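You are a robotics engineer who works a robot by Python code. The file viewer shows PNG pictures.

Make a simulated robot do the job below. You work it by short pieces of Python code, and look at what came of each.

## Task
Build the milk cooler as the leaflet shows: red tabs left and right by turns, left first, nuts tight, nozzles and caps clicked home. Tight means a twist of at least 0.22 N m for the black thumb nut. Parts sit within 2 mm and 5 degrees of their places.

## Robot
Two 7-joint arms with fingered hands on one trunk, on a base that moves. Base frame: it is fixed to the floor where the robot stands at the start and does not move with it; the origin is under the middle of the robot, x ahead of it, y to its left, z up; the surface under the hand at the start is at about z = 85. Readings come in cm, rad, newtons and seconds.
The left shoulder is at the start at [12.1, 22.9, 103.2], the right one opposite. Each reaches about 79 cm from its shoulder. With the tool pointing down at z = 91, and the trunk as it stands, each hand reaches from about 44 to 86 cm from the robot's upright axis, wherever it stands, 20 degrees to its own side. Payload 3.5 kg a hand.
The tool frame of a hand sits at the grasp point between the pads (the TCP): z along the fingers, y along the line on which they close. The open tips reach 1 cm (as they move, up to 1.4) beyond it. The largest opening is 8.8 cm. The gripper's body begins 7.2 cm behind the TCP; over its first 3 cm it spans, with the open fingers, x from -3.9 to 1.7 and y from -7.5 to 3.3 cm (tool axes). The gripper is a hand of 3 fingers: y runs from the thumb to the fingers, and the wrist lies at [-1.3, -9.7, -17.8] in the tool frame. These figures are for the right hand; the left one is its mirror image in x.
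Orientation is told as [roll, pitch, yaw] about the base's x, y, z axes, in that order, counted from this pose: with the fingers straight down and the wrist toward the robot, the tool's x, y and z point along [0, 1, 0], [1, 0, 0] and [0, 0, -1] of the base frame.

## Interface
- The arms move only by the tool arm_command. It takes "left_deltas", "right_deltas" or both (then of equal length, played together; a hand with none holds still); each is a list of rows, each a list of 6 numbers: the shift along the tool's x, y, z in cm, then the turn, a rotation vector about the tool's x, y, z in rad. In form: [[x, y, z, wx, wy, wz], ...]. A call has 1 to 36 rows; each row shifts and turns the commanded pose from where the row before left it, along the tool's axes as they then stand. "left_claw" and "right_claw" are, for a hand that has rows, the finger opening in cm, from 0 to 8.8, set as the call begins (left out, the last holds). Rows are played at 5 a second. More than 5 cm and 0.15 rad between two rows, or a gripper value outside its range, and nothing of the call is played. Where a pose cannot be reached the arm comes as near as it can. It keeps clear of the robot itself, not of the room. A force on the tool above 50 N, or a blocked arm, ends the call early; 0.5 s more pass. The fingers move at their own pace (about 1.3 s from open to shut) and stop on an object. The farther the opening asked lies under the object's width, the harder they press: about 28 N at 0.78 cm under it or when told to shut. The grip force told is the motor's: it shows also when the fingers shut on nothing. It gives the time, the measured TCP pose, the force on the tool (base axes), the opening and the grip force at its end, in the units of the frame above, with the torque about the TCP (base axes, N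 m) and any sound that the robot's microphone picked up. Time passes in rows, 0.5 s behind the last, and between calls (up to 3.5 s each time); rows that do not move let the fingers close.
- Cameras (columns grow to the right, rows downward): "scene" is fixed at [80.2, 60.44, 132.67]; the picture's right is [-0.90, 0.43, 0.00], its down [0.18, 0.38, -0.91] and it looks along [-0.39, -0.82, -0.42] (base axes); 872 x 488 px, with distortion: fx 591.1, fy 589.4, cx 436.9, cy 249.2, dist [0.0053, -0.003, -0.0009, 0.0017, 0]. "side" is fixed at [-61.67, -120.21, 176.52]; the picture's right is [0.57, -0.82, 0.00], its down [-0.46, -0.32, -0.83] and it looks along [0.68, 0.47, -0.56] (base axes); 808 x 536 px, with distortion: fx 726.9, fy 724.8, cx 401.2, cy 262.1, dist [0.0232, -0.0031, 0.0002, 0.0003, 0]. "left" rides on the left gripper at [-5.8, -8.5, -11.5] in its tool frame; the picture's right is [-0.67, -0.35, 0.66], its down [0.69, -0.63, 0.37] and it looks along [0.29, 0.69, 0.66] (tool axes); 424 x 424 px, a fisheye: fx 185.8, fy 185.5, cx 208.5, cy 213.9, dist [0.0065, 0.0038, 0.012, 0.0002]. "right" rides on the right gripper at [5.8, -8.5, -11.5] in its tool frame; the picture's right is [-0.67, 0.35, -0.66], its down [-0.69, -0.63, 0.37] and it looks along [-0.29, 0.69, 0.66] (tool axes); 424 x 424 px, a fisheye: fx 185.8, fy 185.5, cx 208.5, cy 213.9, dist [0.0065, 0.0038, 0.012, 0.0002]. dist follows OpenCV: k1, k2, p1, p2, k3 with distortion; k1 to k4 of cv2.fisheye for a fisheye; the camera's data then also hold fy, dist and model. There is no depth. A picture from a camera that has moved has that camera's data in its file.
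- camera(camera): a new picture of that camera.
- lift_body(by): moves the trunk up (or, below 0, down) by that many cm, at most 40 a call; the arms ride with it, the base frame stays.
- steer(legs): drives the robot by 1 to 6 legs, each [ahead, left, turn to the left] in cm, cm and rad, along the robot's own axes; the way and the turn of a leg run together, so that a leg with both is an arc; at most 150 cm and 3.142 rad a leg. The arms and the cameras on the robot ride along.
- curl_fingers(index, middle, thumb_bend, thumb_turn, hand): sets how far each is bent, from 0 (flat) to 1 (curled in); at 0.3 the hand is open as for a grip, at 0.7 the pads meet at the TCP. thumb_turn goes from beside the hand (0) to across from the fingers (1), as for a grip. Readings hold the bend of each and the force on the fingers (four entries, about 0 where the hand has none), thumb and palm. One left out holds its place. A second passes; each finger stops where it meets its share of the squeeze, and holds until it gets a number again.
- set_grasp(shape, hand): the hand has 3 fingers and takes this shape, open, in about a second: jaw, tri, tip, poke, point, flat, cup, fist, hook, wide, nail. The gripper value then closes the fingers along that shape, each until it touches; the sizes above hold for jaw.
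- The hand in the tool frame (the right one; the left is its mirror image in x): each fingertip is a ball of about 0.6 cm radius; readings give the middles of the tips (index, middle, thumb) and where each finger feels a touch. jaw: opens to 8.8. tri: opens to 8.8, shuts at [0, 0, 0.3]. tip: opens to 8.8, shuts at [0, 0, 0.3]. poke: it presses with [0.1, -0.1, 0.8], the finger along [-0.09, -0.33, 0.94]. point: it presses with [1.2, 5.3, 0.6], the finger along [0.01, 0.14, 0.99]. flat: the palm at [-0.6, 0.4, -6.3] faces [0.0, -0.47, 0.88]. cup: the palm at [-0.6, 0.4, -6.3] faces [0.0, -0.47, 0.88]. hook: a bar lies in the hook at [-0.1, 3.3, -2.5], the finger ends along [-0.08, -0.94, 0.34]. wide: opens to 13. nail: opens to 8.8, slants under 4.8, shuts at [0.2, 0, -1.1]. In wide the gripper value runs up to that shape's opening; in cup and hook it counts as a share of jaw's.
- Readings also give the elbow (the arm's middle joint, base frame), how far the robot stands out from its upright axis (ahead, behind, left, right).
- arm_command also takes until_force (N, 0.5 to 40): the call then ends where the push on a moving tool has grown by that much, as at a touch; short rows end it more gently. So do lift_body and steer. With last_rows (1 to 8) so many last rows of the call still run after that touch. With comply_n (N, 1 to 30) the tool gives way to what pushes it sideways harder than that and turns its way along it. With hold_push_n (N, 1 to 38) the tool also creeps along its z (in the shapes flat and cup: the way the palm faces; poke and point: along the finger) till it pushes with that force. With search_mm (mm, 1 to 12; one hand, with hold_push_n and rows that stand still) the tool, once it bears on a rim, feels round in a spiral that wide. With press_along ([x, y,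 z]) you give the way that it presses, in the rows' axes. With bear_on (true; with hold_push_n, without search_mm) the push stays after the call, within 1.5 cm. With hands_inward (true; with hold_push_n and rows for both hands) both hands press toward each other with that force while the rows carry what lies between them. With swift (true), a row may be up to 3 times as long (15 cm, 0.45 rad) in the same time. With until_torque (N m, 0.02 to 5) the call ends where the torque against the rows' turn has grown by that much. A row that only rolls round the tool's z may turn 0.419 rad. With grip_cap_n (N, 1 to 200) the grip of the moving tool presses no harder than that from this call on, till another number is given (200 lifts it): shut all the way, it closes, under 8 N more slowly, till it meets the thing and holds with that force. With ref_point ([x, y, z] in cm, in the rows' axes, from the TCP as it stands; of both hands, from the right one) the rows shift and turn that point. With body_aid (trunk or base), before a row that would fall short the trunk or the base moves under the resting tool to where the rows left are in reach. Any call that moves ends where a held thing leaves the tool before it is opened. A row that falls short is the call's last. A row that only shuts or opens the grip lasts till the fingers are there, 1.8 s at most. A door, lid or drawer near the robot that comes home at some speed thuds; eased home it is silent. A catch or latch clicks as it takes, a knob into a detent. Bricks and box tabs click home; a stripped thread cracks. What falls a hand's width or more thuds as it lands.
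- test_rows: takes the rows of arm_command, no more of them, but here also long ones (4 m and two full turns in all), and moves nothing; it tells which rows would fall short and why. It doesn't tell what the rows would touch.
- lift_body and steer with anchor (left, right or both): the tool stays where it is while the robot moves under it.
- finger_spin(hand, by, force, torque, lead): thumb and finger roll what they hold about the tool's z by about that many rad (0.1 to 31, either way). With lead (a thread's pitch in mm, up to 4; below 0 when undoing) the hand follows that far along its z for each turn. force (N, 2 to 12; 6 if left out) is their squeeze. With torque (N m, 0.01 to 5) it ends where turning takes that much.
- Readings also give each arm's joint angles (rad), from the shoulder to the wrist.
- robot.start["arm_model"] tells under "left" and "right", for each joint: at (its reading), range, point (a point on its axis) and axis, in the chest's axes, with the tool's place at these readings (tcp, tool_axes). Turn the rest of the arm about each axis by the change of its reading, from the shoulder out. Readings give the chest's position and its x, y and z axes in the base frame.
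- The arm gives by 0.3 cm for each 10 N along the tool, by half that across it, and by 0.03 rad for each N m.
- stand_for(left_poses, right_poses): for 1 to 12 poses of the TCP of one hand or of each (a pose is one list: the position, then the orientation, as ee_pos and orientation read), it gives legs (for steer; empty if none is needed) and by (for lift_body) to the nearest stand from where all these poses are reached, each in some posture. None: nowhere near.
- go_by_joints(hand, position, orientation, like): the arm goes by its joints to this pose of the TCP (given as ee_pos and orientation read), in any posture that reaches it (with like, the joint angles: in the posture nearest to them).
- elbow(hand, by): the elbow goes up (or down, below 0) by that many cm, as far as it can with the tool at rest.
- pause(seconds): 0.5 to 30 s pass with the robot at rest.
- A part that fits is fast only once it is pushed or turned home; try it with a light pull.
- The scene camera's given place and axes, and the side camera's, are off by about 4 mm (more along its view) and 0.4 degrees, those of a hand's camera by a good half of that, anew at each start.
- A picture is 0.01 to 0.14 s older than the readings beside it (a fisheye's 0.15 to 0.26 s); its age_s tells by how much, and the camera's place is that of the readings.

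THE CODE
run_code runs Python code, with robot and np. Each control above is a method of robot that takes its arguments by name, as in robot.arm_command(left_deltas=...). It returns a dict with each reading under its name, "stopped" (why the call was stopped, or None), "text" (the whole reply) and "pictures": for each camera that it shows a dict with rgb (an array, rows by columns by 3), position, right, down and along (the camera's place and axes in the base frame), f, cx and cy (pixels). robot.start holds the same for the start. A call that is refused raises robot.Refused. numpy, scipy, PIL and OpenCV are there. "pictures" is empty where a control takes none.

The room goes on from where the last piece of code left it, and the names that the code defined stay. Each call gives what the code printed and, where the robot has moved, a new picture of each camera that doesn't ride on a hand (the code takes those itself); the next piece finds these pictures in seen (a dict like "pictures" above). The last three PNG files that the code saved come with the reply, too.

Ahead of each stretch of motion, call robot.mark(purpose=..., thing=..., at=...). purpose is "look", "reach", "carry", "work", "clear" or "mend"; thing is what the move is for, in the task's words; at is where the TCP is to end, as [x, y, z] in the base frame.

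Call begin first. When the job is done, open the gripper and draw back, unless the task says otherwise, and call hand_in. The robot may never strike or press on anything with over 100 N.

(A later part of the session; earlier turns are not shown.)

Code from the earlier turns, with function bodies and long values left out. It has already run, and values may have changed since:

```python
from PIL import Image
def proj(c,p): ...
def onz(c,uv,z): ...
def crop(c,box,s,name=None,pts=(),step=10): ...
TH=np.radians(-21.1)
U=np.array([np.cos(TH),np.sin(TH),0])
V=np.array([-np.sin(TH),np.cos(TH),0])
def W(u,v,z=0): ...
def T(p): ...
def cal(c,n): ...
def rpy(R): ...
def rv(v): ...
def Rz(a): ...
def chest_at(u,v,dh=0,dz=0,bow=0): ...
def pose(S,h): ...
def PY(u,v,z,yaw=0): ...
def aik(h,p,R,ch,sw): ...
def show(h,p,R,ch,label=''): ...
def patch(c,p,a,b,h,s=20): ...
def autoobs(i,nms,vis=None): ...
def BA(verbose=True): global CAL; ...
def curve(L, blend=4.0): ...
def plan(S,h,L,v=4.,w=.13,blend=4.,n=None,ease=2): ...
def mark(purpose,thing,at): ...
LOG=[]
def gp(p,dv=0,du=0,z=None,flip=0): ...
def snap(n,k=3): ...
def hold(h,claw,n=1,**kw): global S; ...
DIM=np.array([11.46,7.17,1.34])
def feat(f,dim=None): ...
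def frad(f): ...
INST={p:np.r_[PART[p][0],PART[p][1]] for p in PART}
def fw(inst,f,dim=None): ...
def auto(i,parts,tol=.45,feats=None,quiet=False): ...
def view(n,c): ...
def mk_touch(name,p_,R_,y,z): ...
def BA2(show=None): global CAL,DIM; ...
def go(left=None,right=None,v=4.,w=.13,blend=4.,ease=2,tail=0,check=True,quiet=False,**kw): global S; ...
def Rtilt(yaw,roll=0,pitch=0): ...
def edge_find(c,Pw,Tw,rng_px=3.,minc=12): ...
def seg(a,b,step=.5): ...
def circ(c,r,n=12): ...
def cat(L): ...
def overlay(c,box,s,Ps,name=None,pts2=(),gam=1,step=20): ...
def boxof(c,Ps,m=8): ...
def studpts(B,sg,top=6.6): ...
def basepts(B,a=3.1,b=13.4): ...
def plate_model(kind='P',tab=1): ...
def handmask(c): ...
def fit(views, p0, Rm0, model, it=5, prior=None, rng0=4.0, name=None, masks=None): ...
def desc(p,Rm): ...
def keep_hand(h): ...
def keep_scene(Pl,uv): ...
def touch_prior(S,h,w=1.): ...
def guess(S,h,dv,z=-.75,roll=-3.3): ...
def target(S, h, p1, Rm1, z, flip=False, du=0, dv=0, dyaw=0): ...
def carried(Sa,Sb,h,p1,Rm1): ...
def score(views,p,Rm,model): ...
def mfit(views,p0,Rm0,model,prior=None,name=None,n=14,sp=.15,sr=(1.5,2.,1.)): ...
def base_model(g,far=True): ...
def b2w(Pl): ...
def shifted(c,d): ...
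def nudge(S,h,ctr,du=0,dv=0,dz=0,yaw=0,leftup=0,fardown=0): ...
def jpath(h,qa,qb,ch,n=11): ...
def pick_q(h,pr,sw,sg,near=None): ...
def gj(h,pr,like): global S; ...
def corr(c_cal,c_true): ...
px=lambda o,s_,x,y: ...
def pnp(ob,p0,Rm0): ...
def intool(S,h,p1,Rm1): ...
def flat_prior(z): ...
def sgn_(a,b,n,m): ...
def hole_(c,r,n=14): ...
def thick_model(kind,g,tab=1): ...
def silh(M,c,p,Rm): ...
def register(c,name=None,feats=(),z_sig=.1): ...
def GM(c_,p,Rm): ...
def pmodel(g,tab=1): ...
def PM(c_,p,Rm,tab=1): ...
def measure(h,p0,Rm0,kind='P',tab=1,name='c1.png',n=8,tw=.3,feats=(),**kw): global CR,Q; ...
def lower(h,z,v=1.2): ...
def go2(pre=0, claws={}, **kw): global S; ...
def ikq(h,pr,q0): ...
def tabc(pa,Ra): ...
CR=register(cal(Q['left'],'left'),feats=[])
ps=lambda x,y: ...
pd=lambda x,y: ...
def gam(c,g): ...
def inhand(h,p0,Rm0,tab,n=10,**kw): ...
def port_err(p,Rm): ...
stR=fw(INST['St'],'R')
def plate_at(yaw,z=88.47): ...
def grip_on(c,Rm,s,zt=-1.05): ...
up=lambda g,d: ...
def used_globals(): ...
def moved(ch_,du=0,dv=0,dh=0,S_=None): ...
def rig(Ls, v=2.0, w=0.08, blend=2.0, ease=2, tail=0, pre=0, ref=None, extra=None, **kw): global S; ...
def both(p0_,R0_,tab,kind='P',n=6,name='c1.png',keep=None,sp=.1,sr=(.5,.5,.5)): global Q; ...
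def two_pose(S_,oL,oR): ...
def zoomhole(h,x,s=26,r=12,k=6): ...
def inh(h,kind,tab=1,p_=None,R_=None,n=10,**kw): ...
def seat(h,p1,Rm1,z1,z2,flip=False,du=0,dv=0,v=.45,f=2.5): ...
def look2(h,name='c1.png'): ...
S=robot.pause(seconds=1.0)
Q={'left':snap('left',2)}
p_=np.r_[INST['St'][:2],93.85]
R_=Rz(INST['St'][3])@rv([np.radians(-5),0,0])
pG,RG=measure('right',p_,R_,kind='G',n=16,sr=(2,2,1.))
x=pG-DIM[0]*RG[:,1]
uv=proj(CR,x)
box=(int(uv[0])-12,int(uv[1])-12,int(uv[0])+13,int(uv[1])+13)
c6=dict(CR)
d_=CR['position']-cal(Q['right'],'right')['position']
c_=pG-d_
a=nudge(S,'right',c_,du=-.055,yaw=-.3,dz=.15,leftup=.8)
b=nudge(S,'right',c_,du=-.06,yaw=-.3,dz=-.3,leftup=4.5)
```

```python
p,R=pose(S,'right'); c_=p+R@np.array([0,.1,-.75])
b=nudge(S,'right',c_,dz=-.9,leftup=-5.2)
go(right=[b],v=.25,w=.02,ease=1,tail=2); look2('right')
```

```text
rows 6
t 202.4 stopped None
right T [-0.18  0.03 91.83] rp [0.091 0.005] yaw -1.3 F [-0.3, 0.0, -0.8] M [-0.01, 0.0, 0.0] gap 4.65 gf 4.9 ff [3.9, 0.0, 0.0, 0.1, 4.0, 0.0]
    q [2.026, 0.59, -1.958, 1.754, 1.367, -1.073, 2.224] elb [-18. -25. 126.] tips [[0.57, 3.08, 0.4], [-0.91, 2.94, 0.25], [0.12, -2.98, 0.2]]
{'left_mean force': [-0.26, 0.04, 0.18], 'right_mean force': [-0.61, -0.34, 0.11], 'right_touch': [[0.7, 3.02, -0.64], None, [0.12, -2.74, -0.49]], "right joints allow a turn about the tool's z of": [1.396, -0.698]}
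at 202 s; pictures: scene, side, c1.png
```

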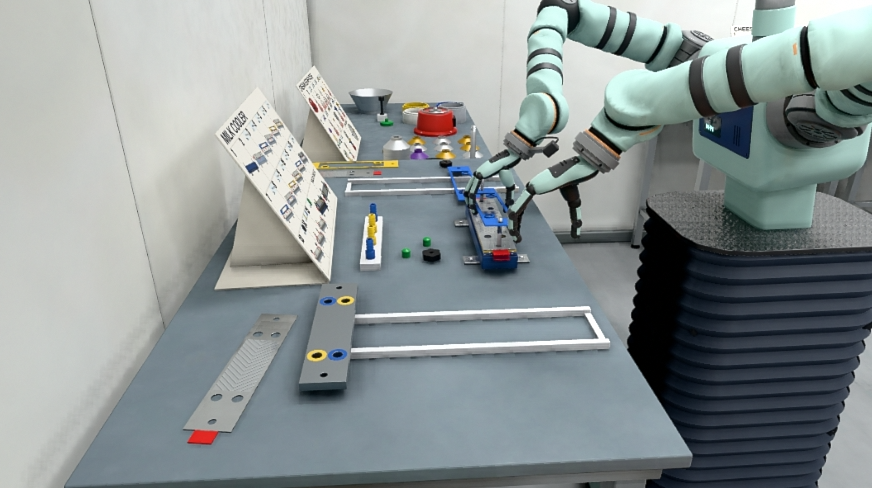

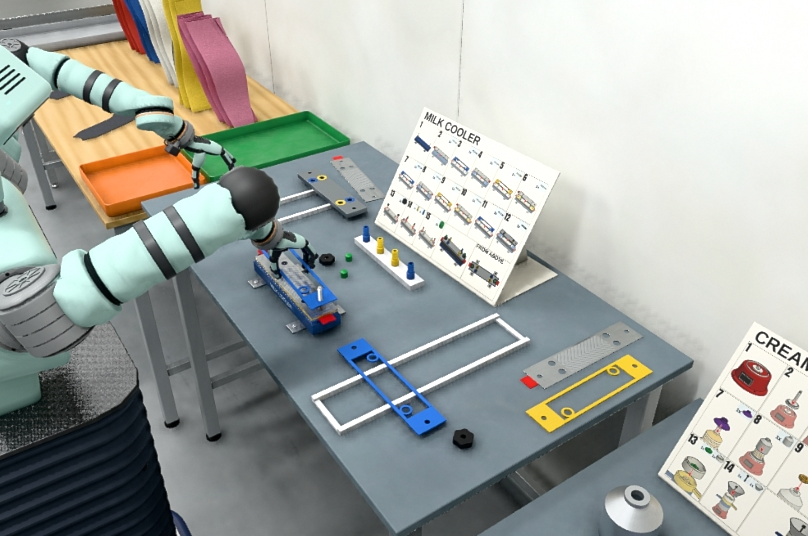

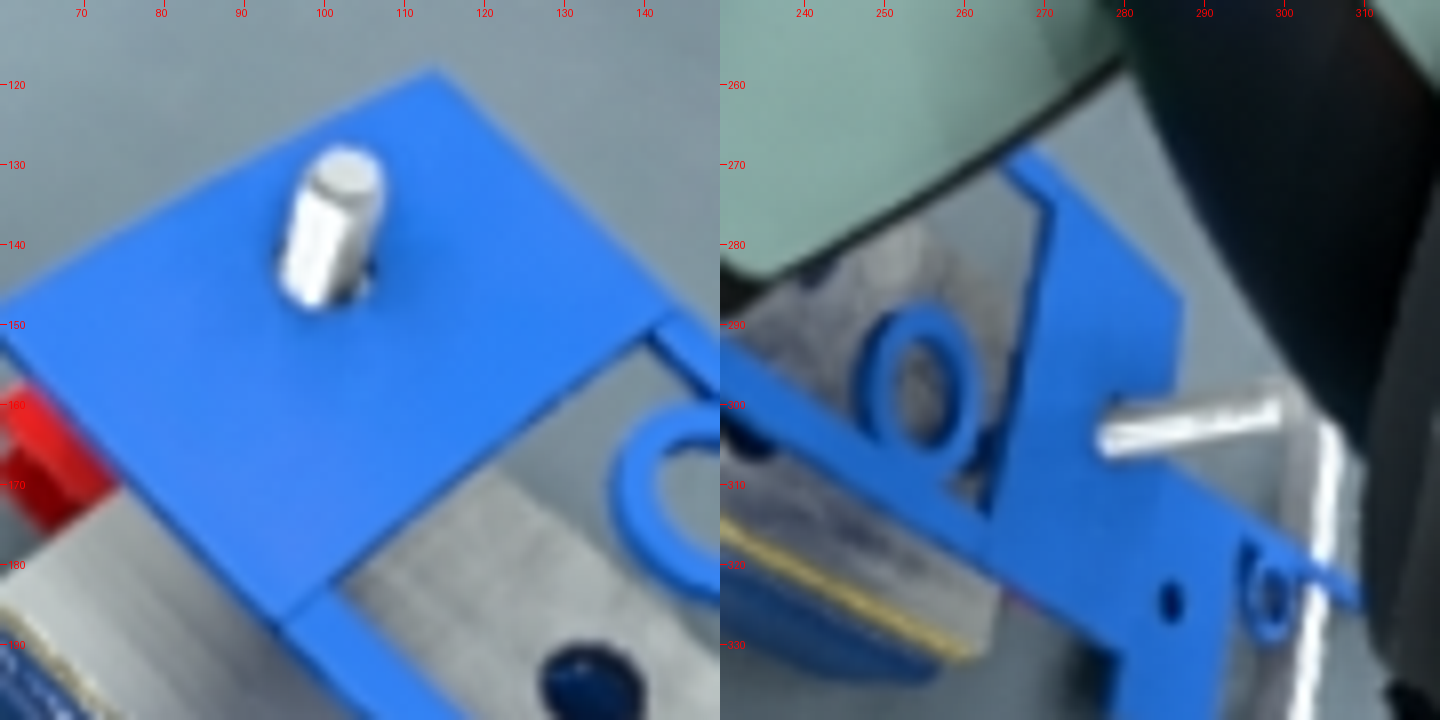

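```python
p,R=pose(S,'right'); c_=p+R@np.array([0,.1,-.75])
b=nudge(S,'right',c_,dz=-1.55,leftup=-3,du=.05,dv=-.08)
mark('carry','blue gasket',b[0])
go(right=[b],v=.7,w=.03,ease=1,until_force=4)
mark('clear','blue gasket',W(0,-8,97))
hold('right',6.8,2)
Q={'right':snap('right',3)}; Image.fromarray(Q['right']['rgb']).resize((1000,1000),Image.BICUBIC).save('c1.png')
```

```text
rows 4
t 203.7 stopped None
right T [-0.14 -0.1  90.26] rp [0.036 0.005] yaw -1.42 F [0.6, 1.6, -0.9] M [0.01, 0.02, -0.02] gap 4.48 gf 5.3 ff [4.2, 0.6, 0.0, 0.1, 4.3, 0.0]
    q [2.011, 0.545, -1.977, 1.719, 1.377, -1.107, 2.218] elb [-17. -24. 125.] tips [[0.62, 2.95, 0.42], [-0.86, 2.82, 0.24], [0.04, -2.82, 0.23]]
{'right_touch': [[0.69, 3.03, -1.06], [-1.02, 3.03, -0.52], [-0.06, -2.8, -0.98]], "right joints allow a turn about the tool's z of": [1.396, -0.698]}
t 205.0 stopped None
right T [-0.15 -0.13 90.27] rp [0.036 0.005] yaw -1.42 F [-0.3, 0.2, -0.8] M [0.0, -0.03, 0.01] gap 6.89 gf 0.1 ff [0.0, 0.0, 0.0, 0.0, 0.0, 0.0]
    q [2.011, 0.545, -1.977, 1.721, 1.377, -1.107, 2.22] elb [-17. -25. 125.] tips [[0.46, 4.01, 0.38], [-1.05, 4.04, 0.27], [-0.01, -4.05, 0.28]]
{'left_mean force': [-0.21, 0.12, 0.0], 'right_mean force': [0.31, 0.48, 0.22], "right joints allow a turn about the tool's z of": [1.396, -0.698]}
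at 205 s; pictures: scene, side, c1.png
```

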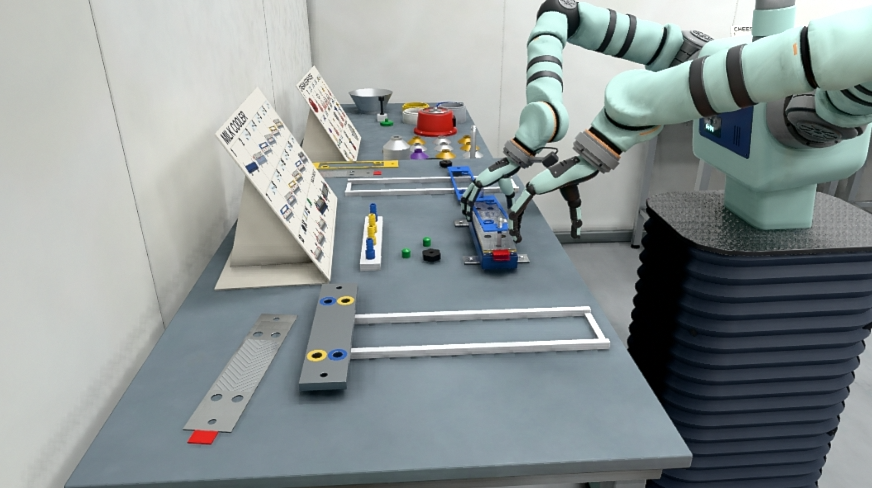

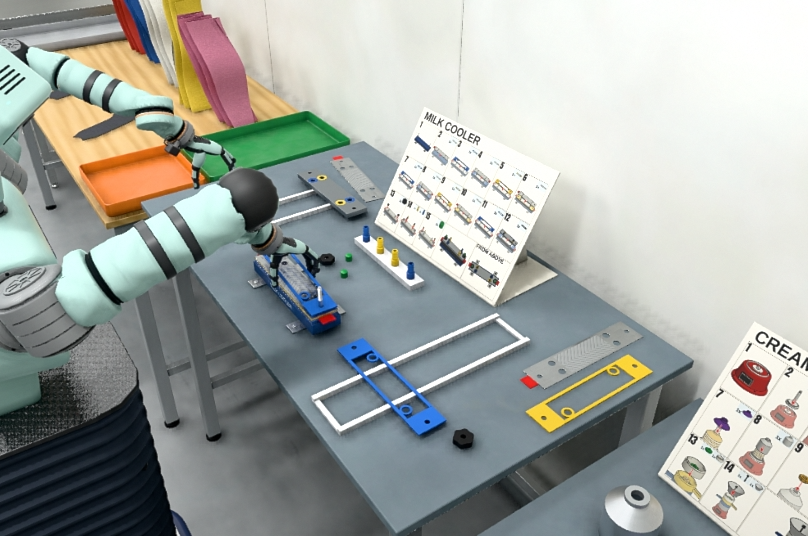

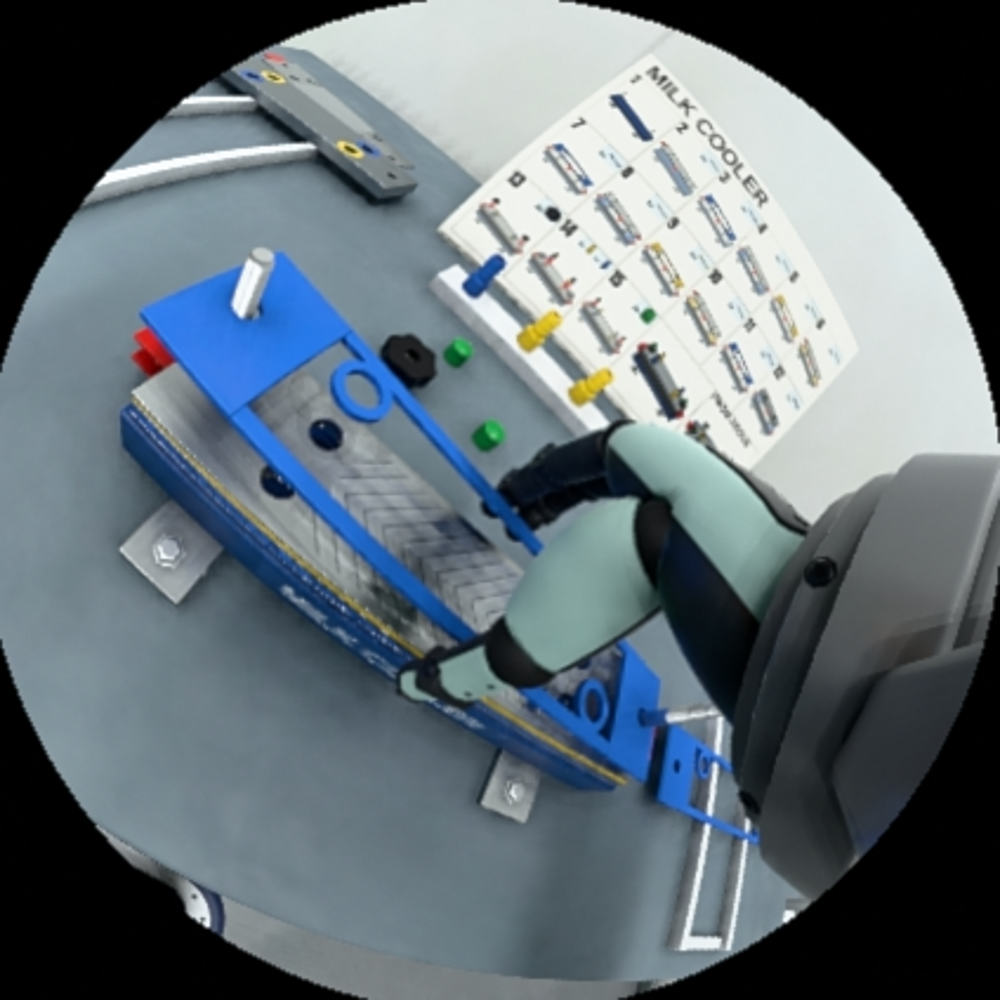

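```python
p_=np.r_[INST['St'][:2],91.4]; R_=Rz(INST['St'][3])@rv([np.radians(6),0,0])
Q={'right':snap('right',3)}; CR=register(cal(Q['right'],'right'))
pG,RG=mfit([(CR,1,keep_hand('right'))],p_,R_,GM(CR,p_,R_),None,'c1.png',n=20,sp=.2,sr=(2,3,.5))
crop(snap('scene',3),(440,170,560,280),7,'c2.png')
```

```text
camera shift u,v,z 0.063 -0.11 -0.103 rot mrad [ 1.1 -0.3 -1.2] 48 0
scores [67, 67, 67, 67, 67, 67, 67, 67, 67, 67, 67, 67, 67, 54, 43, 37, 36, 29, 29, 19]
centre [ 0.062 -0.146 91.359] holes [ 0.035 11.262 92.704] [  0.089 -11.554  90.014] yaw 0.13  left-up 6.72  far-down 2.01
fit 0.11 [76]
at 205 s; pictures: c1.png, c2.png
```

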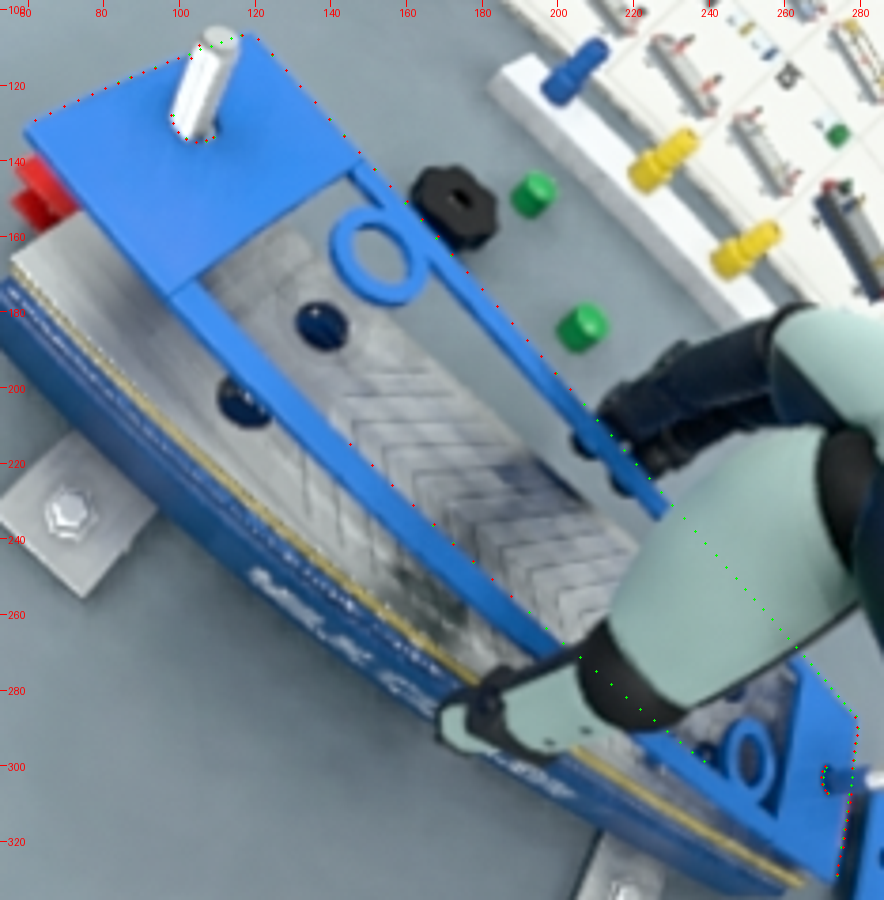

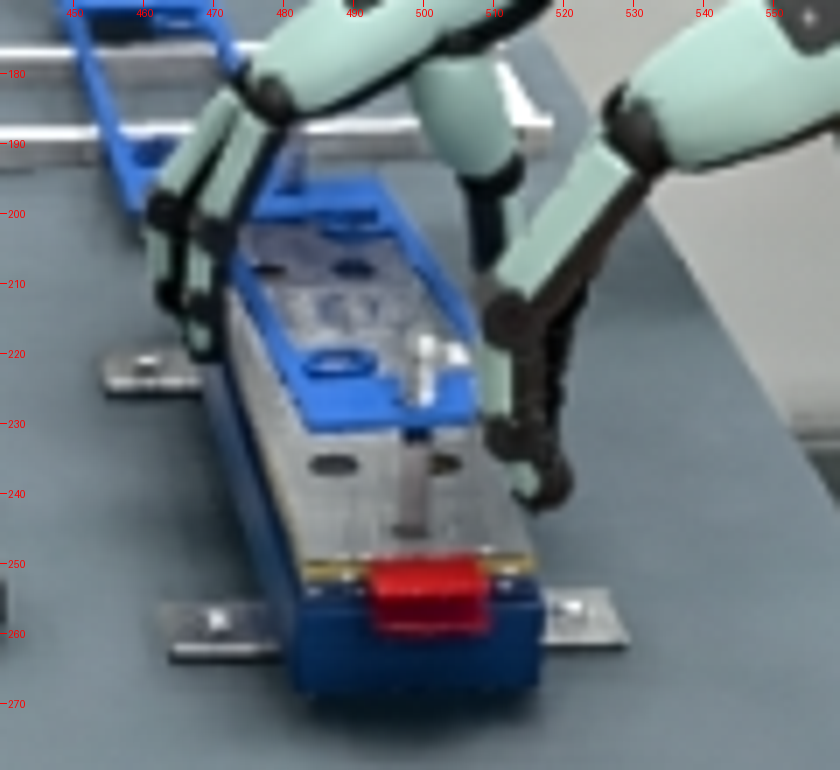

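```python
mark('mend','blue gasket',W(0,10.2,91))
go(right=[PY(-.1,1,93.6),PY(-.05,5,94.6)],v=2.5,blend=1.5,ease=1)
go2(right=[PY(-.05,10.2,94.5),PY(-.05,10.2,93.9)],v=1.8,blend=1,ease=1,right_claw=3.4)
go(right=[PY(-.05,10.2,91.0)],v=.7,ease=1,tail=1,until_force=5)
Q={'right':snap('right',3)}; Image.fromarray(Q['right']['rgb']).resize((1000,1000),Image.BICUBIC).save('c1.png')
crop(snap('scene',3),(440,170,560,280),7,'c2.png')
```

```text
rows 4
t 206.3 stopped None
right T [ 0.08  4.92 94.54] rp [0.    0.003] yaw 0.07 F [0.2, 0.3, 0.5] M [-0.02, 0.03, 0.0] gap 6.9 gf 0.2 ff [0.1, 0.1, 0.0, 0.0, 0.0, 0.1]
    q [2.098, 0.431, -1.908, 1.588, 1.587, -1.18, 2.1] elb [-18. -20. 127.] tips [[0.46, 4.01, 0.38], [-1.05, 4.04, 0.27], [-0.01, -4.05, 0.28]]
{"right joints allow a turn about the tool's z of": [0.873, -2.443]}
rows 5
t 207.7 stopped None
right T [ 0.04 10.41 93.95] rp [ 0.003 -0.002] yaw 0.24 F [-0.2, -0.2, 0.2] M [-0.02, 0.02, -0.01] gap 3.35 gf 0.0 ff [0.1, 0.0, 0.0, 0.0, 0.0, 0.1]
    q [2.084, 0.269, -1.871, 1.408, 1.642, -1.215, 2.082] elb [-18. -15. 125.] tips [[0.49, 2.11, 0.32], [-0.9, 2.35, 0.36], [-0.01, -2.37, 0.21]]
{"right joints allow a turn about the tool's z of": [0.524, -2.094]}
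rows 6
t 209.4 stopped None
right T [-0.22 10.12 91.02] rp [-0.004 -0.003] yaw -0.27 F [-0.1, 0.4, -0.6] M [-0.03, -0.01, 0.0] gap 3.38 gf 0.0 ff [0.0, 0.0, 0.0, 0.0, 0.0, 0.1]
    q [2.049, 0.229, -1.92, 1.393, 1.597, -1.178, 2.119] elb [-18. -15. 124.] tips [[0.49, 2.31, 0.26], [-0.9, 2.35, 0.36], [0.05, -2.34, 0.2]]
{"right joints allow a turn about the tool's z of": [0.524, -0.873]}
at 209 s; pictures: scene, side, c1.png, c2.png
```

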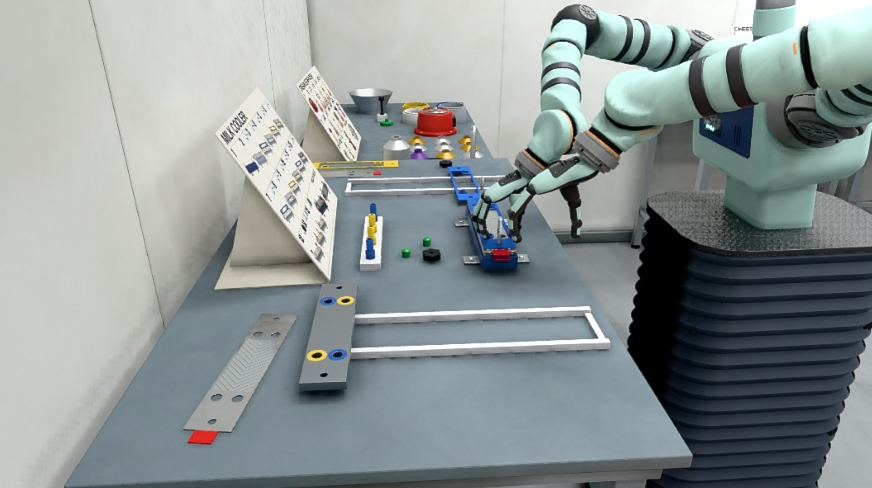

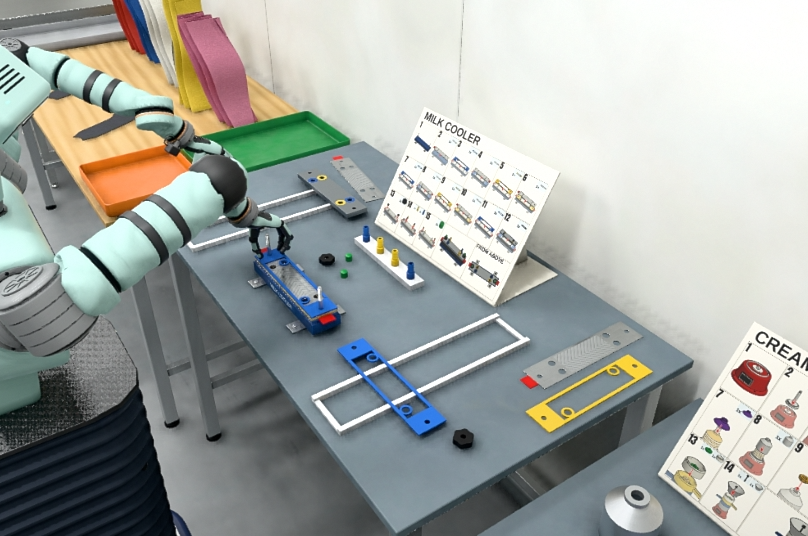

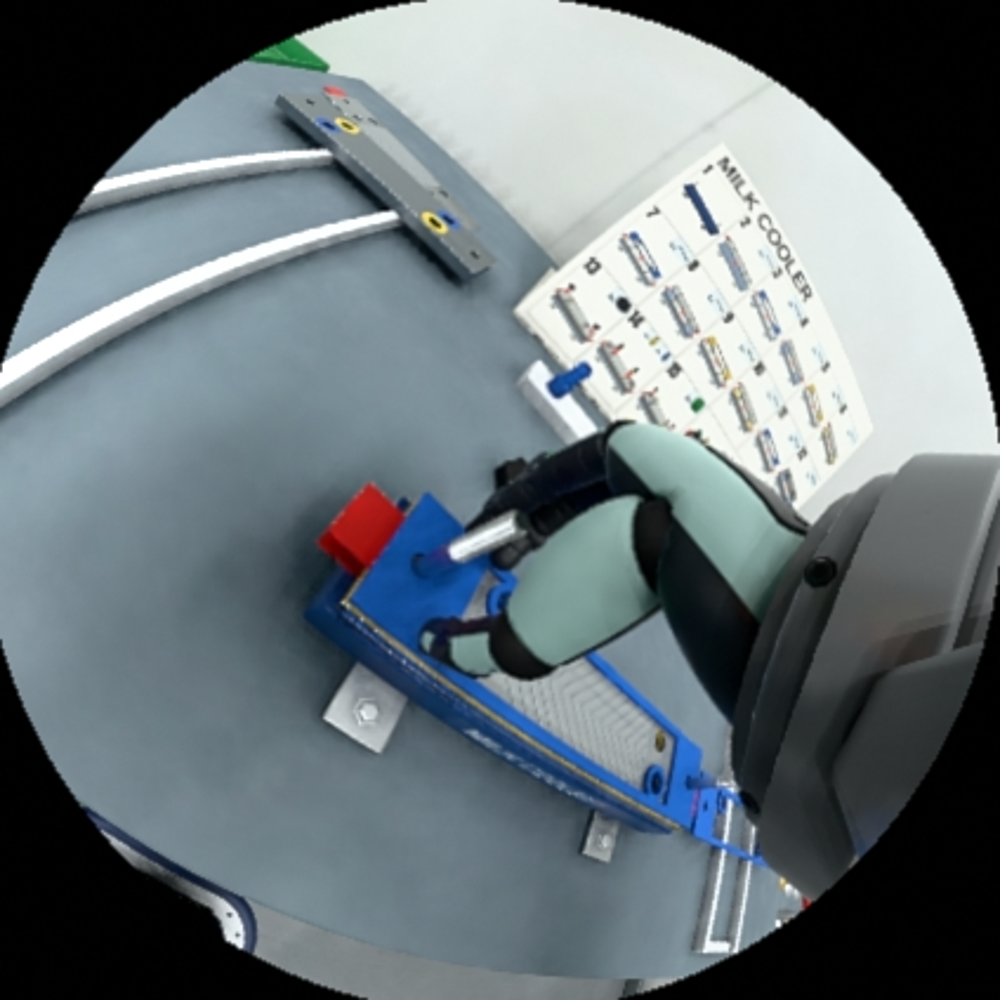

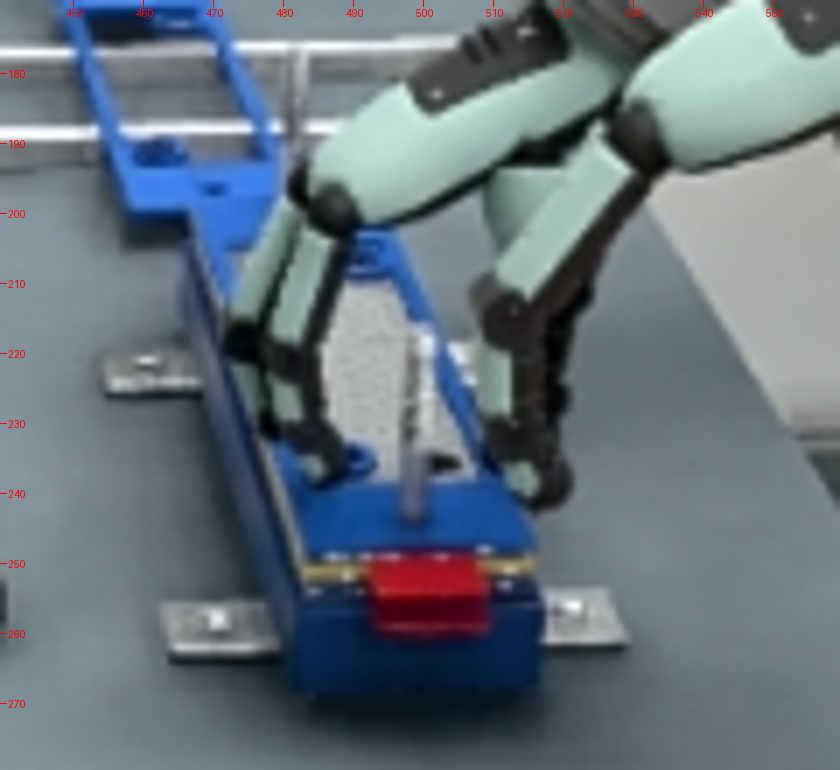

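```python
cs=cal(snap('side',4),'side'); cn=cal(snap('scene',4),'scene')
crop(cs,(440,250,720,536),4,'c1.png',step=20)
crop(cs,(120,330,480,536),3.5,'c2.png',step=20)
for nm,uv,z in (('rack far L',(497,315),86.2),('rack far R',(528,339),86.2),('leaflet corner',(497,304),85),('easel',(558,274),85),('nb1',(490,534),85),('nb2',(655,412),85),('table fr',(394,531),85),('table br',(692,362),85)):
    print(nm,T(onz(cs,uv,z)).round(1))
for nm,pr in (('E -90',PY(37.3,-46.4,85.3,-90)),('E +90',PY(37.3,-46.4,85.3,90)),('Y2 -90',PY(30.45,-54.3,85.3,-90))):
    r=robot.stand_for(right_poses=[[float(x) for x in np.r_[pr[0],rpy(pr[1])]]]); print(nm,r['text'])
print(S['trunk travel left (down, up)'],S['stands out'],T(S['chest position']))
print([(r_['time_s'],np.round(r_['chest position'][2],1),np.round(np.degrees(np.arcsin(-r_['chest axes'][0][2])),1),r_['trunk travel left (down, up)'],r_['stands out']) for r_ in [robot.start]+LOG[:6]])
```

```text
rack far L [ 30.  -29.4  86.2]
rack far R [ 30.  -38.4  86.2]
leaflet corner [ 33.4 -25.5  85. ]
easel [ 51.6 -24.6  85. ]
nb1 [ -3.  -66.7  85. ]
nb2 [ 35.9 -63.9  85. ]
table fr [-14.2 -58.6  85. ]
table br [ 51.8 -59.3  85. ]
E -90 legs: [[22.5, -15.0, 0.0], [0.0, 0.0, 0.262]]
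by: -10.0
E +90 legs: [[22.5, -30.0, 0.0], [0.0, 0.0, 0.262]]
by: -10.0
Y2 -90 legs: [[30.0, -15.0, 0.0]]
by: 0.0
[-22.0, 23.5] [58.8, 25.5, 56.6, 30.4] [-51.925   0.093 114.63 ]
[(0.0, np.float64(100.9), np.float64(19.1), [-10.0, 35.5], [46.4, 24.1, 29.1, 59.9]), (9.2, np.float64(114.3), np.float64(8.5), [-22.0, 23.5], [65.3, 26.4, 54.5, 56.5]), (11.8, np.float64(114.3), np.float64(8.5), [-22.0, 23.5], [65.4, 26.4, 53.9, 56.5]), (12.7, np.float64(114.3), np.float64(8.5), [-22.0, 23.5], [65.1, 26.4, 54.0, 56.5]), (14.0, np.float64(114.4), np.float64(8.5), [-22.2, 23.2], [64.7, 26.4, 54.5, 56.3]), (17.5, np.float64(114.4), np.float64(8.4), [-22.2, 23.2], [66.2, 26.4, 53.7, 56.4]), (19.0, np.float64(114.4), np.float64(8.4), [-22.2, 23.2], [65.3, 26.4, 53.7, 56.4])]
at 209 s; pictures: scene, side, c1.png, c2.png
```

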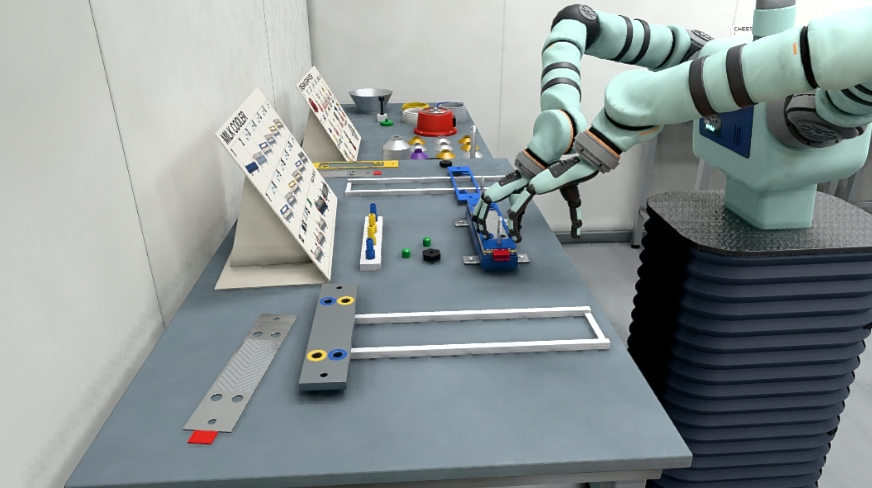

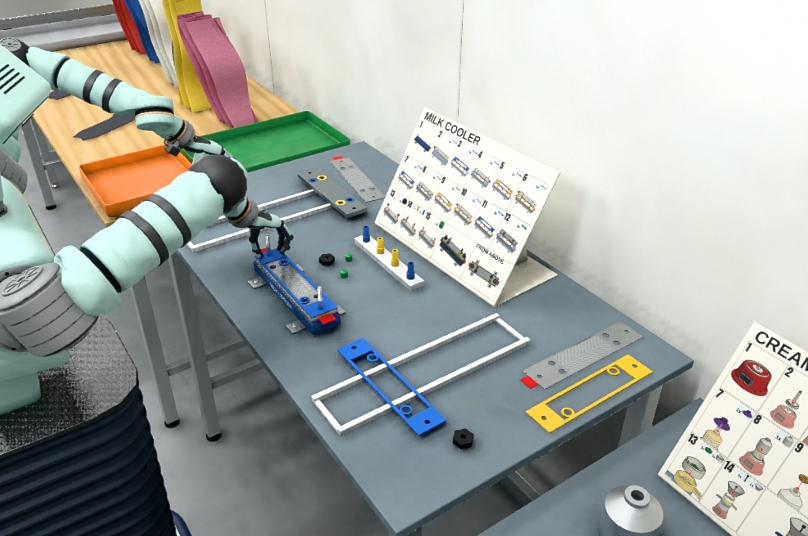

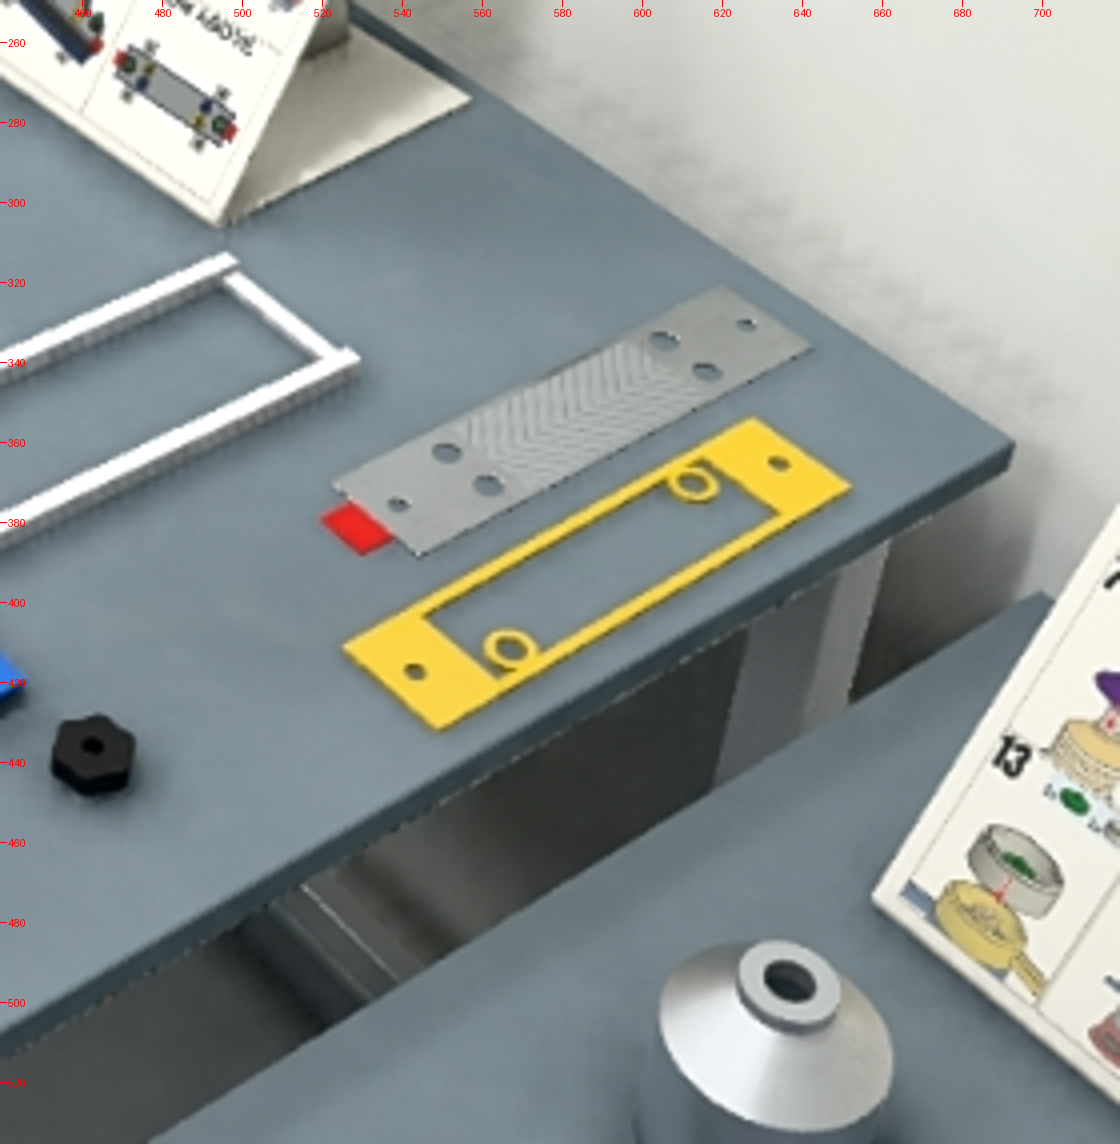

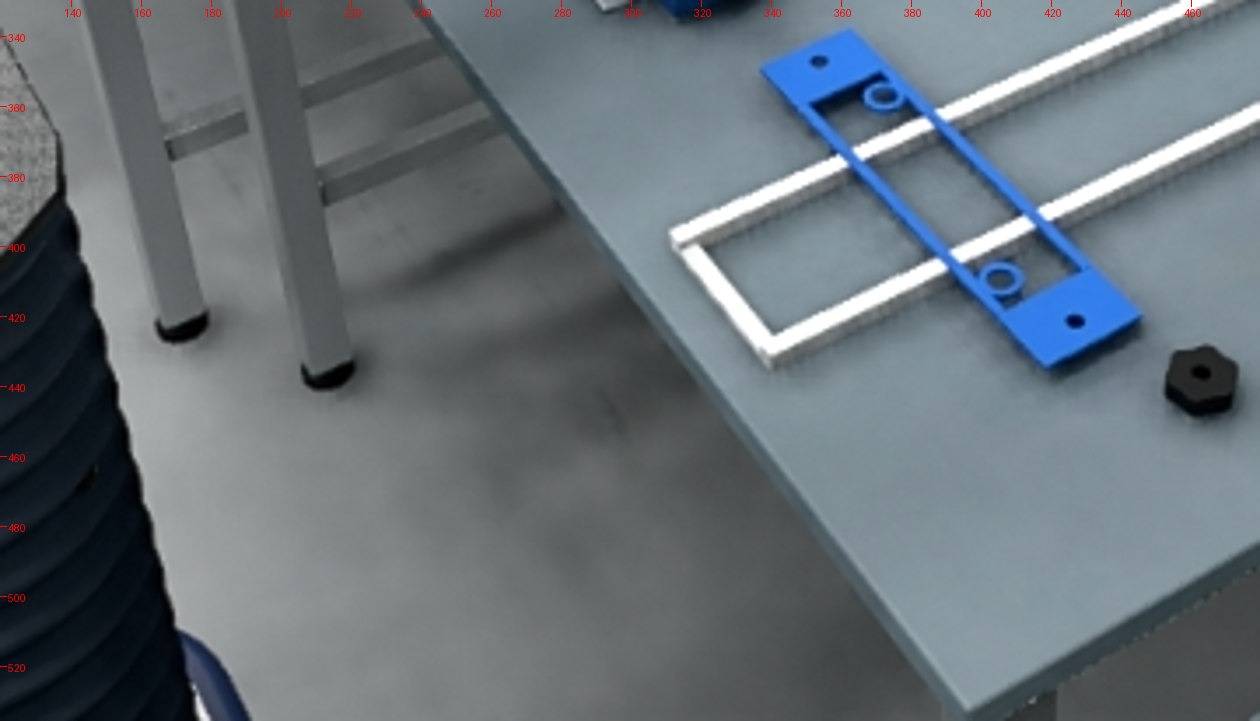

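```python
def CH(u,v,hd,L): return chest_at(u,v,np.radians(hd),L,np.radians(-.883*L))
c_=CH(-53.74,.14,0,12); print(T(c_[0]),T(S['chest position']))
def PT(u,v,z,yaw,roll=0,pitch=0): return W(u,v,z),Rtilt(yaw,roll,pitch)
print((Rz(-TH)@Rtilt(-90,0,10))[:,2])
for st in ((-41.5,-18,15,-6),(-39,-16,0,-6),(-41.5,-26,15,-6),(-43,-22,25,-6)):
    c_=CH(*st); print('stand',st)
    for nm,g in (('E',PT(37.3,-46.4,85.3,-90)),('E p10',PT(37.3,-46.4,85.3,-90,0,10)),('E p-10',PT(37.3,-46.4,85.3,-90,0,-10)),('pull',PT(29,-46.4,88,-90)),('45',PT(24.5,-37,88,-45)),('rack',PT(14,-33.2,86.3,0)),('Y2',PT(30.7,-54.3,85.3,-90)),('Y2 rack',PT(22.5,-33.2,86.3,0)),('studs',PT(0,0,96,0)),('studs dn',PT(0,0,90.5,0))):
        show('right',*g,c_,nm)
```

```text
[-50.332  -0.185 113.883] [-51.925   0.093 114.63 ]
[ 0.174  0.    -0.985]
stand (-41.5, -18, 15, -6)
E                       | ................... | ...................
E p10                   | 4333332222333420... | 33333320..035420...
E p-10                  | ................... | ...................
pull                    | ............120.... | ...........1420....
45                      | ........134420..... | ..........2420.....
rack                    | ......122222210.... | .......02222210....
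Y2                      | ........0123320.... | ........0.02420....
Y2 rack                 | ....03555553210.... | ....0..02453210....
studs                   | ...........1210.... | ...........3210....
studs dn                | ...........1320.... | ..........03320....
stand (-39, -16, 0, -6)
E                       | ................... | ...................
E p10                   | ................... | ...................
E p-10                  | ................... | ...................
pull                    | ..........012321... | ...........14421...
45                      | ........24554210... | ..........244210...
rack                    | ......23333310..... | ........133310.....
Y2                      | 3211011233445420... | ...00111..024420...
Y2 rack                 | ...024677775310.... | ...01..02455310....
studs                   | ..........23210.... | ..........03210....
studs dn                | .........023310.... | ..........03310....
stand (-41.5, -26, 15, -6)
E                       | ................... | ...................
E p10                   | 3322211111122321... | 33222221..024421...
E p-10                  | ................... | ...................
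pull                    | .............01.... | ...........0331....
45                      | .........123321.... | ..........13321....
rack                    | .......2333310..... | ........023310.....
Y2                      | ...........0120.... | ...........2430....
Y2 rack                 | .....136666520..... | .....0..134520.....
studs                   | ..........23210.... | ...........2210....
studs dn                | .........0233210... | ..........033210...
stand (-43, -22, 25, -6)
E                       | 3322223334444420... | 22222231...24420...
E p10                   | 2100.0000112220.... | 1000.011..02520....
E p-10                  | ................... | ...................
pull                    | ..........0.010.... | ...........1210....
45                      | .........233210.... | ..........13210....
rack                    | ......011111110.... | ........1111110....
Y2                      | .........0123210... | ...........23210...
Y2 rack                 | .....2455544320.... | .......02444320....
studs                   | ...........1210.... | ...........2210....
studs dn                | ...........1220.... | ..........03320....
at 209 s; pictures: none, as the robot has not moved
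```

```python
for r_ in LOG:
    if r_.get('left_shape')=='nail':
        print(r_['time_s'],r_['stopped'] and r_['stopped'][:50],T(r_['left_ee_pos']).round(2),r_['left_orientation'],r_['left_finger_gap'],r_['left_force'],r_['left_finger forces'],'\n     tips',r_['left_fingertips'],'touch',r_.get('left_touch'))
```

```text
84.2 None [-2.07  4.7  91.92] [0.003, -0.001, -0.891] 6.31 [-0.6, -0.3, 1.0] [0.0, 0.0, 0.1, 0.0, 0.1, 0.0] 
     tips [[0.03, 3.8, -0.24], [0.83, -0.4, -3.95], [0.14, -3.77, -0.21]] touch None
85.2 None [-2.07  4.7  91.92] [0.003, -0.001, -0.891] 4.93 [0.7, 0.0, 0.3] [0.0, 0.0, 0.0, 0.0, 0.1, 0.1] 
     tips [[0.06, 3.1, -1.02], [0.81, -0.33, -4.09], [-0.03, -3.14, -1.08]] touch None
86.2 None [-1.98  4.34 89.19] [-0.004, -0.001, -0.9] 5.15 [-0.7, 0.2, -0.6] [0.1, 0.0, 0.0, 0.0, 0.1, 0.0] 
     tips [[-0.05, 3.28, -0.73], [0.81, -0.33, -4.09], [0.04, -3.29, -0.9]] touch None
88.5 stopped in row 7 (left hand): the force on the too [-2.17  4.26 88.17] [0.002, 0.003, -0.894] 5.16 [-0.1, 0.2, 2.0] [1.0, 0.0, 0.0, 0.0, 1.5, 0.0] 
     tips [[-0.05, 3.28, -0.73], [0.81, -0.33, -4.09], [-0.09, -3.29, -0.89]] touch [[-0.05, 2.97, -0.44], None, [-0.08, -2.91, -0.53]]
89.3 None [-2.25  4.27 88.21] [0.002, 0.002, -0.894] 5.08 [-0.1, 0.8, 2.3] [4.4, 0.0, 0.0, 0.0, 4.7, 0.1] 
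     tips [[0.04, 3.11, -0.79], [0.83, -0.27, -4.38], [-0.1, -3.23, -0.85]] touch [[0.08, 2.9, -0.41], None, [0.09, -2.92, -0.31]]
at 209 s; pictures: none, as the robot has not moved
```

```python
st=(-41.5,-19,17,-7); c_=CH(*st)
way=[('hover',PT(37.3,-46.4,90,-90,0,8)),('E',PT(37.3,-46.4,85.3,-90,0,8)),('pull',PT(29,-46.4,88,-90,0,8)),('-67',PT(28,-41.5,88,-67,0,8)),('45',PT(24.5,-37,88,-45,0,8)),('-22',PT(19.6,-33.8,88,-22,0,8)),('rack',PT(14,-33.2,86.3,0)),('Y2',PT(30.7,-54.3,85.3,-90)),('Y2 rack',PT(22.5,-33.2,86.3,0)),('studs',PT(0,0,96,0)),('ride',PT(21.7,-27,103,15))]
for sg in (-1,1):
    print('branch',sg)
    for nm,g in way:
        L=[l for l in aik('right',*g,c_,np.radians([125])) if l[1][5]*sg>0]
        print('  %-8s'%nm,[(l[1].round(2).tolist(),T(l[3]).round(0).tolist()) for l in L][:2])
```

```text
branch -1
  hover    [([2.36, 0.99, -2.09, 0.56, 2.29, -2.11, 2.52], [6.0, -42.0, 103.0])]
  E        [([2.31, 1.05, -2.08, 0.73, 2.23, -2.02, 2.61], [6.0, -44.0, 102.0])]
  pull     [([2.72, 1.29, -2.36, 1.35, 2.35, -2.11, 2.93], [0.0, -51.0, 108.0]), ([-0.42, 2.45, 0.78, 1.35, 2.35, -2.11, 2.93], [0.0, -51.0, 108.0])]
  -67      [([2.86, 1.32, -2.43, 1.58, 2.16, -1.85, 2.63], [-2.0, -52.0, 109.0]), ([-0.28, 2.42, 0.71, 1.58, 2.16, -1.85, 2.63], [-2.0, -52.0, 109.0])]
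  45       [([-0.07, 2.37, 0.59, 1.84, 2.03, -1.61, 2.38], [-4.0, -54.0, 110.0])]
  -22      [([0.24, 2.33, 0.35, 2.08, 1.94, -1.33, 2.05], [-8.0, -56.0, 111.0])]
  rack     [([0.49, 2.32, 0.14, 2.29, 1.89, -1.19, 1.71], [-11.0, -58.0, 112.0])]
  Y2       [([2.53, 1.33, -2.31, 1.09, 2.3, -2.06, 2.6], [2.0, -52.0, 105.0]), ([-0.61, 2.41, 0.83, 1.09, 2.3, -2.06, 2.6], [2.0, -52.0, 105.0])]
  Y2 rack  [([0.08, 2.33, 0.43, 1.97, 1.89, -1.13, 1.51], [-6.0, -55.0, 110.0])]
  studs    [([2.77, 0.57, -1.47, 1.6, 2.48, -2.16, 2.6], [-3.0, -29.0, 113.0])]
  ride     [([0.13, 2.52, 0.67, 1.54, 2.47, -1.38, 1.03], [-7.0, -50.0, 115.0])]
branch 1
  hover    [([2.36, 0.99, -2.09, 0.56, -2.3, 2.11, -2.07], [6.0, -42.0, 103.0])]
  E        [([2.31, 1.05, -2.08, 0.73, -2.26, 2.02, -1.88], [6.0, -44.0, 102.0])]
  pull     [([2.72, 1.29, -2.36, 1.35, -2.24, 2.11, -1.66], [0.0, -51.0, 108.0]), ([-0.42, 2.45, 0.78, 1.35, -2.24, 2.11, -1.66], [0.0, -51.0, 108.0])]
  -67      [([2.86, 1.32, -2.43, 1.58, -2.15, 1.85, -1.68], [-2.0, -52.0, 109.0]), ([-0.28, 2.42, 0.71, 1.58, -2.15, 1.85, -1.68], [-2.0, -52.0, 109.0])]
  45       [([-0.07, 2.37, 0.59, 1.84, -2.07, 1.61, -1.72], [-4.0, -54.0, 110.0])]
  -22      [([0.24, 2.33, 0.35, 2.08, -1.95, 1.33, -1.84], [-8.0, -56.0, 111.0])]
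  rack     [([0.49, 2.32, 0.14, 2.29, -1.9, 1.19, -2.09], [-11.0, -58.0, 112.0])]
  Y2       [([2.53, 1.33, -2.31, 1.09, -2.24, 2.06, -1.94], [2.0, -52.0, 105.0]), ([-0.61, 2.41, 0.83, 1.09, -2.24, 2.06, -1.94], [2.0, -52.0, 105.0])]
  Y2 rack  [([0.08, 2.33, 0.43, 1.97, -1.86, 1.13, -2.24], [-6.0, -55.0, 110.0])]
  studs    [([2.77, 0.57, -1.47, 1.6, -2.16, 2.16, -2.05], [-3.0, -29.0, 113.0])]
  ride     [([0.13, 2.52, 0.67, 1.54, -1.45, 1.38, -2.9], [-7.0, -50.0, 115.0])]
at 209 s; pictures: none, as the robot has not moved
```

```python
crop(cs,(0,280,200,536),4,'c1.png',step=20); crop(cn,(540,160,872,488),3,'c2.png',step=20,pts=[W(-13.7,59,85),W(-13.7,59,83),W(-11,56,77),W(-11,56,70)])
o=np.array([-53.74,.14,0])
for z in (86,88,90):
    print(z,[ (T(onz(cs,uv,z))-o).round(1)[:2].tolist() for uv in ((110,318),(136,366),(137,386),(60,428),(5,453))])
    print(z,[ (T(onz(cn,uv,z))-o).round(1)[:2].tolist() for uv in ((648,198),(657,192),(668,226),(690,243),(750,253),(850,250))])
```

```text
86 [[19.7, 12.9], [19.6, -4.0], [18.1, -9.3], [4.6, -12.1], [-3.8, -12.7]]
86 [[13.8, -19.3], [10.0, -23.3], [16.3, -2.6], [15.7, 6.0], [6.8, 11.2], [-12.4, 11.3]]
88 [[19.3, 10.1], [19.2, -6.5], [17.8, -11.6], [4.6, -14.3], [-3.6, -15.0]]
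88 [[16.3, -14.0], [12.7, -17.7], [18.7, 2.1], [18.1, 10.3], [9.6, 15.3], [-8.8, 15.3]]
90 [[19.0, 7.3], [18.9, -8.9], [17.4, -13.9], [4.6, -16.6], [-3.4, -17.2]]
90 [[18.7, -8.6], [15.3, -12.2], [21.0, 6.7], [20.5, 14.6], [12.3, 19.3], [-5.2, 19.4]]
at 209 s; pictures: c1.png, c2.png
```

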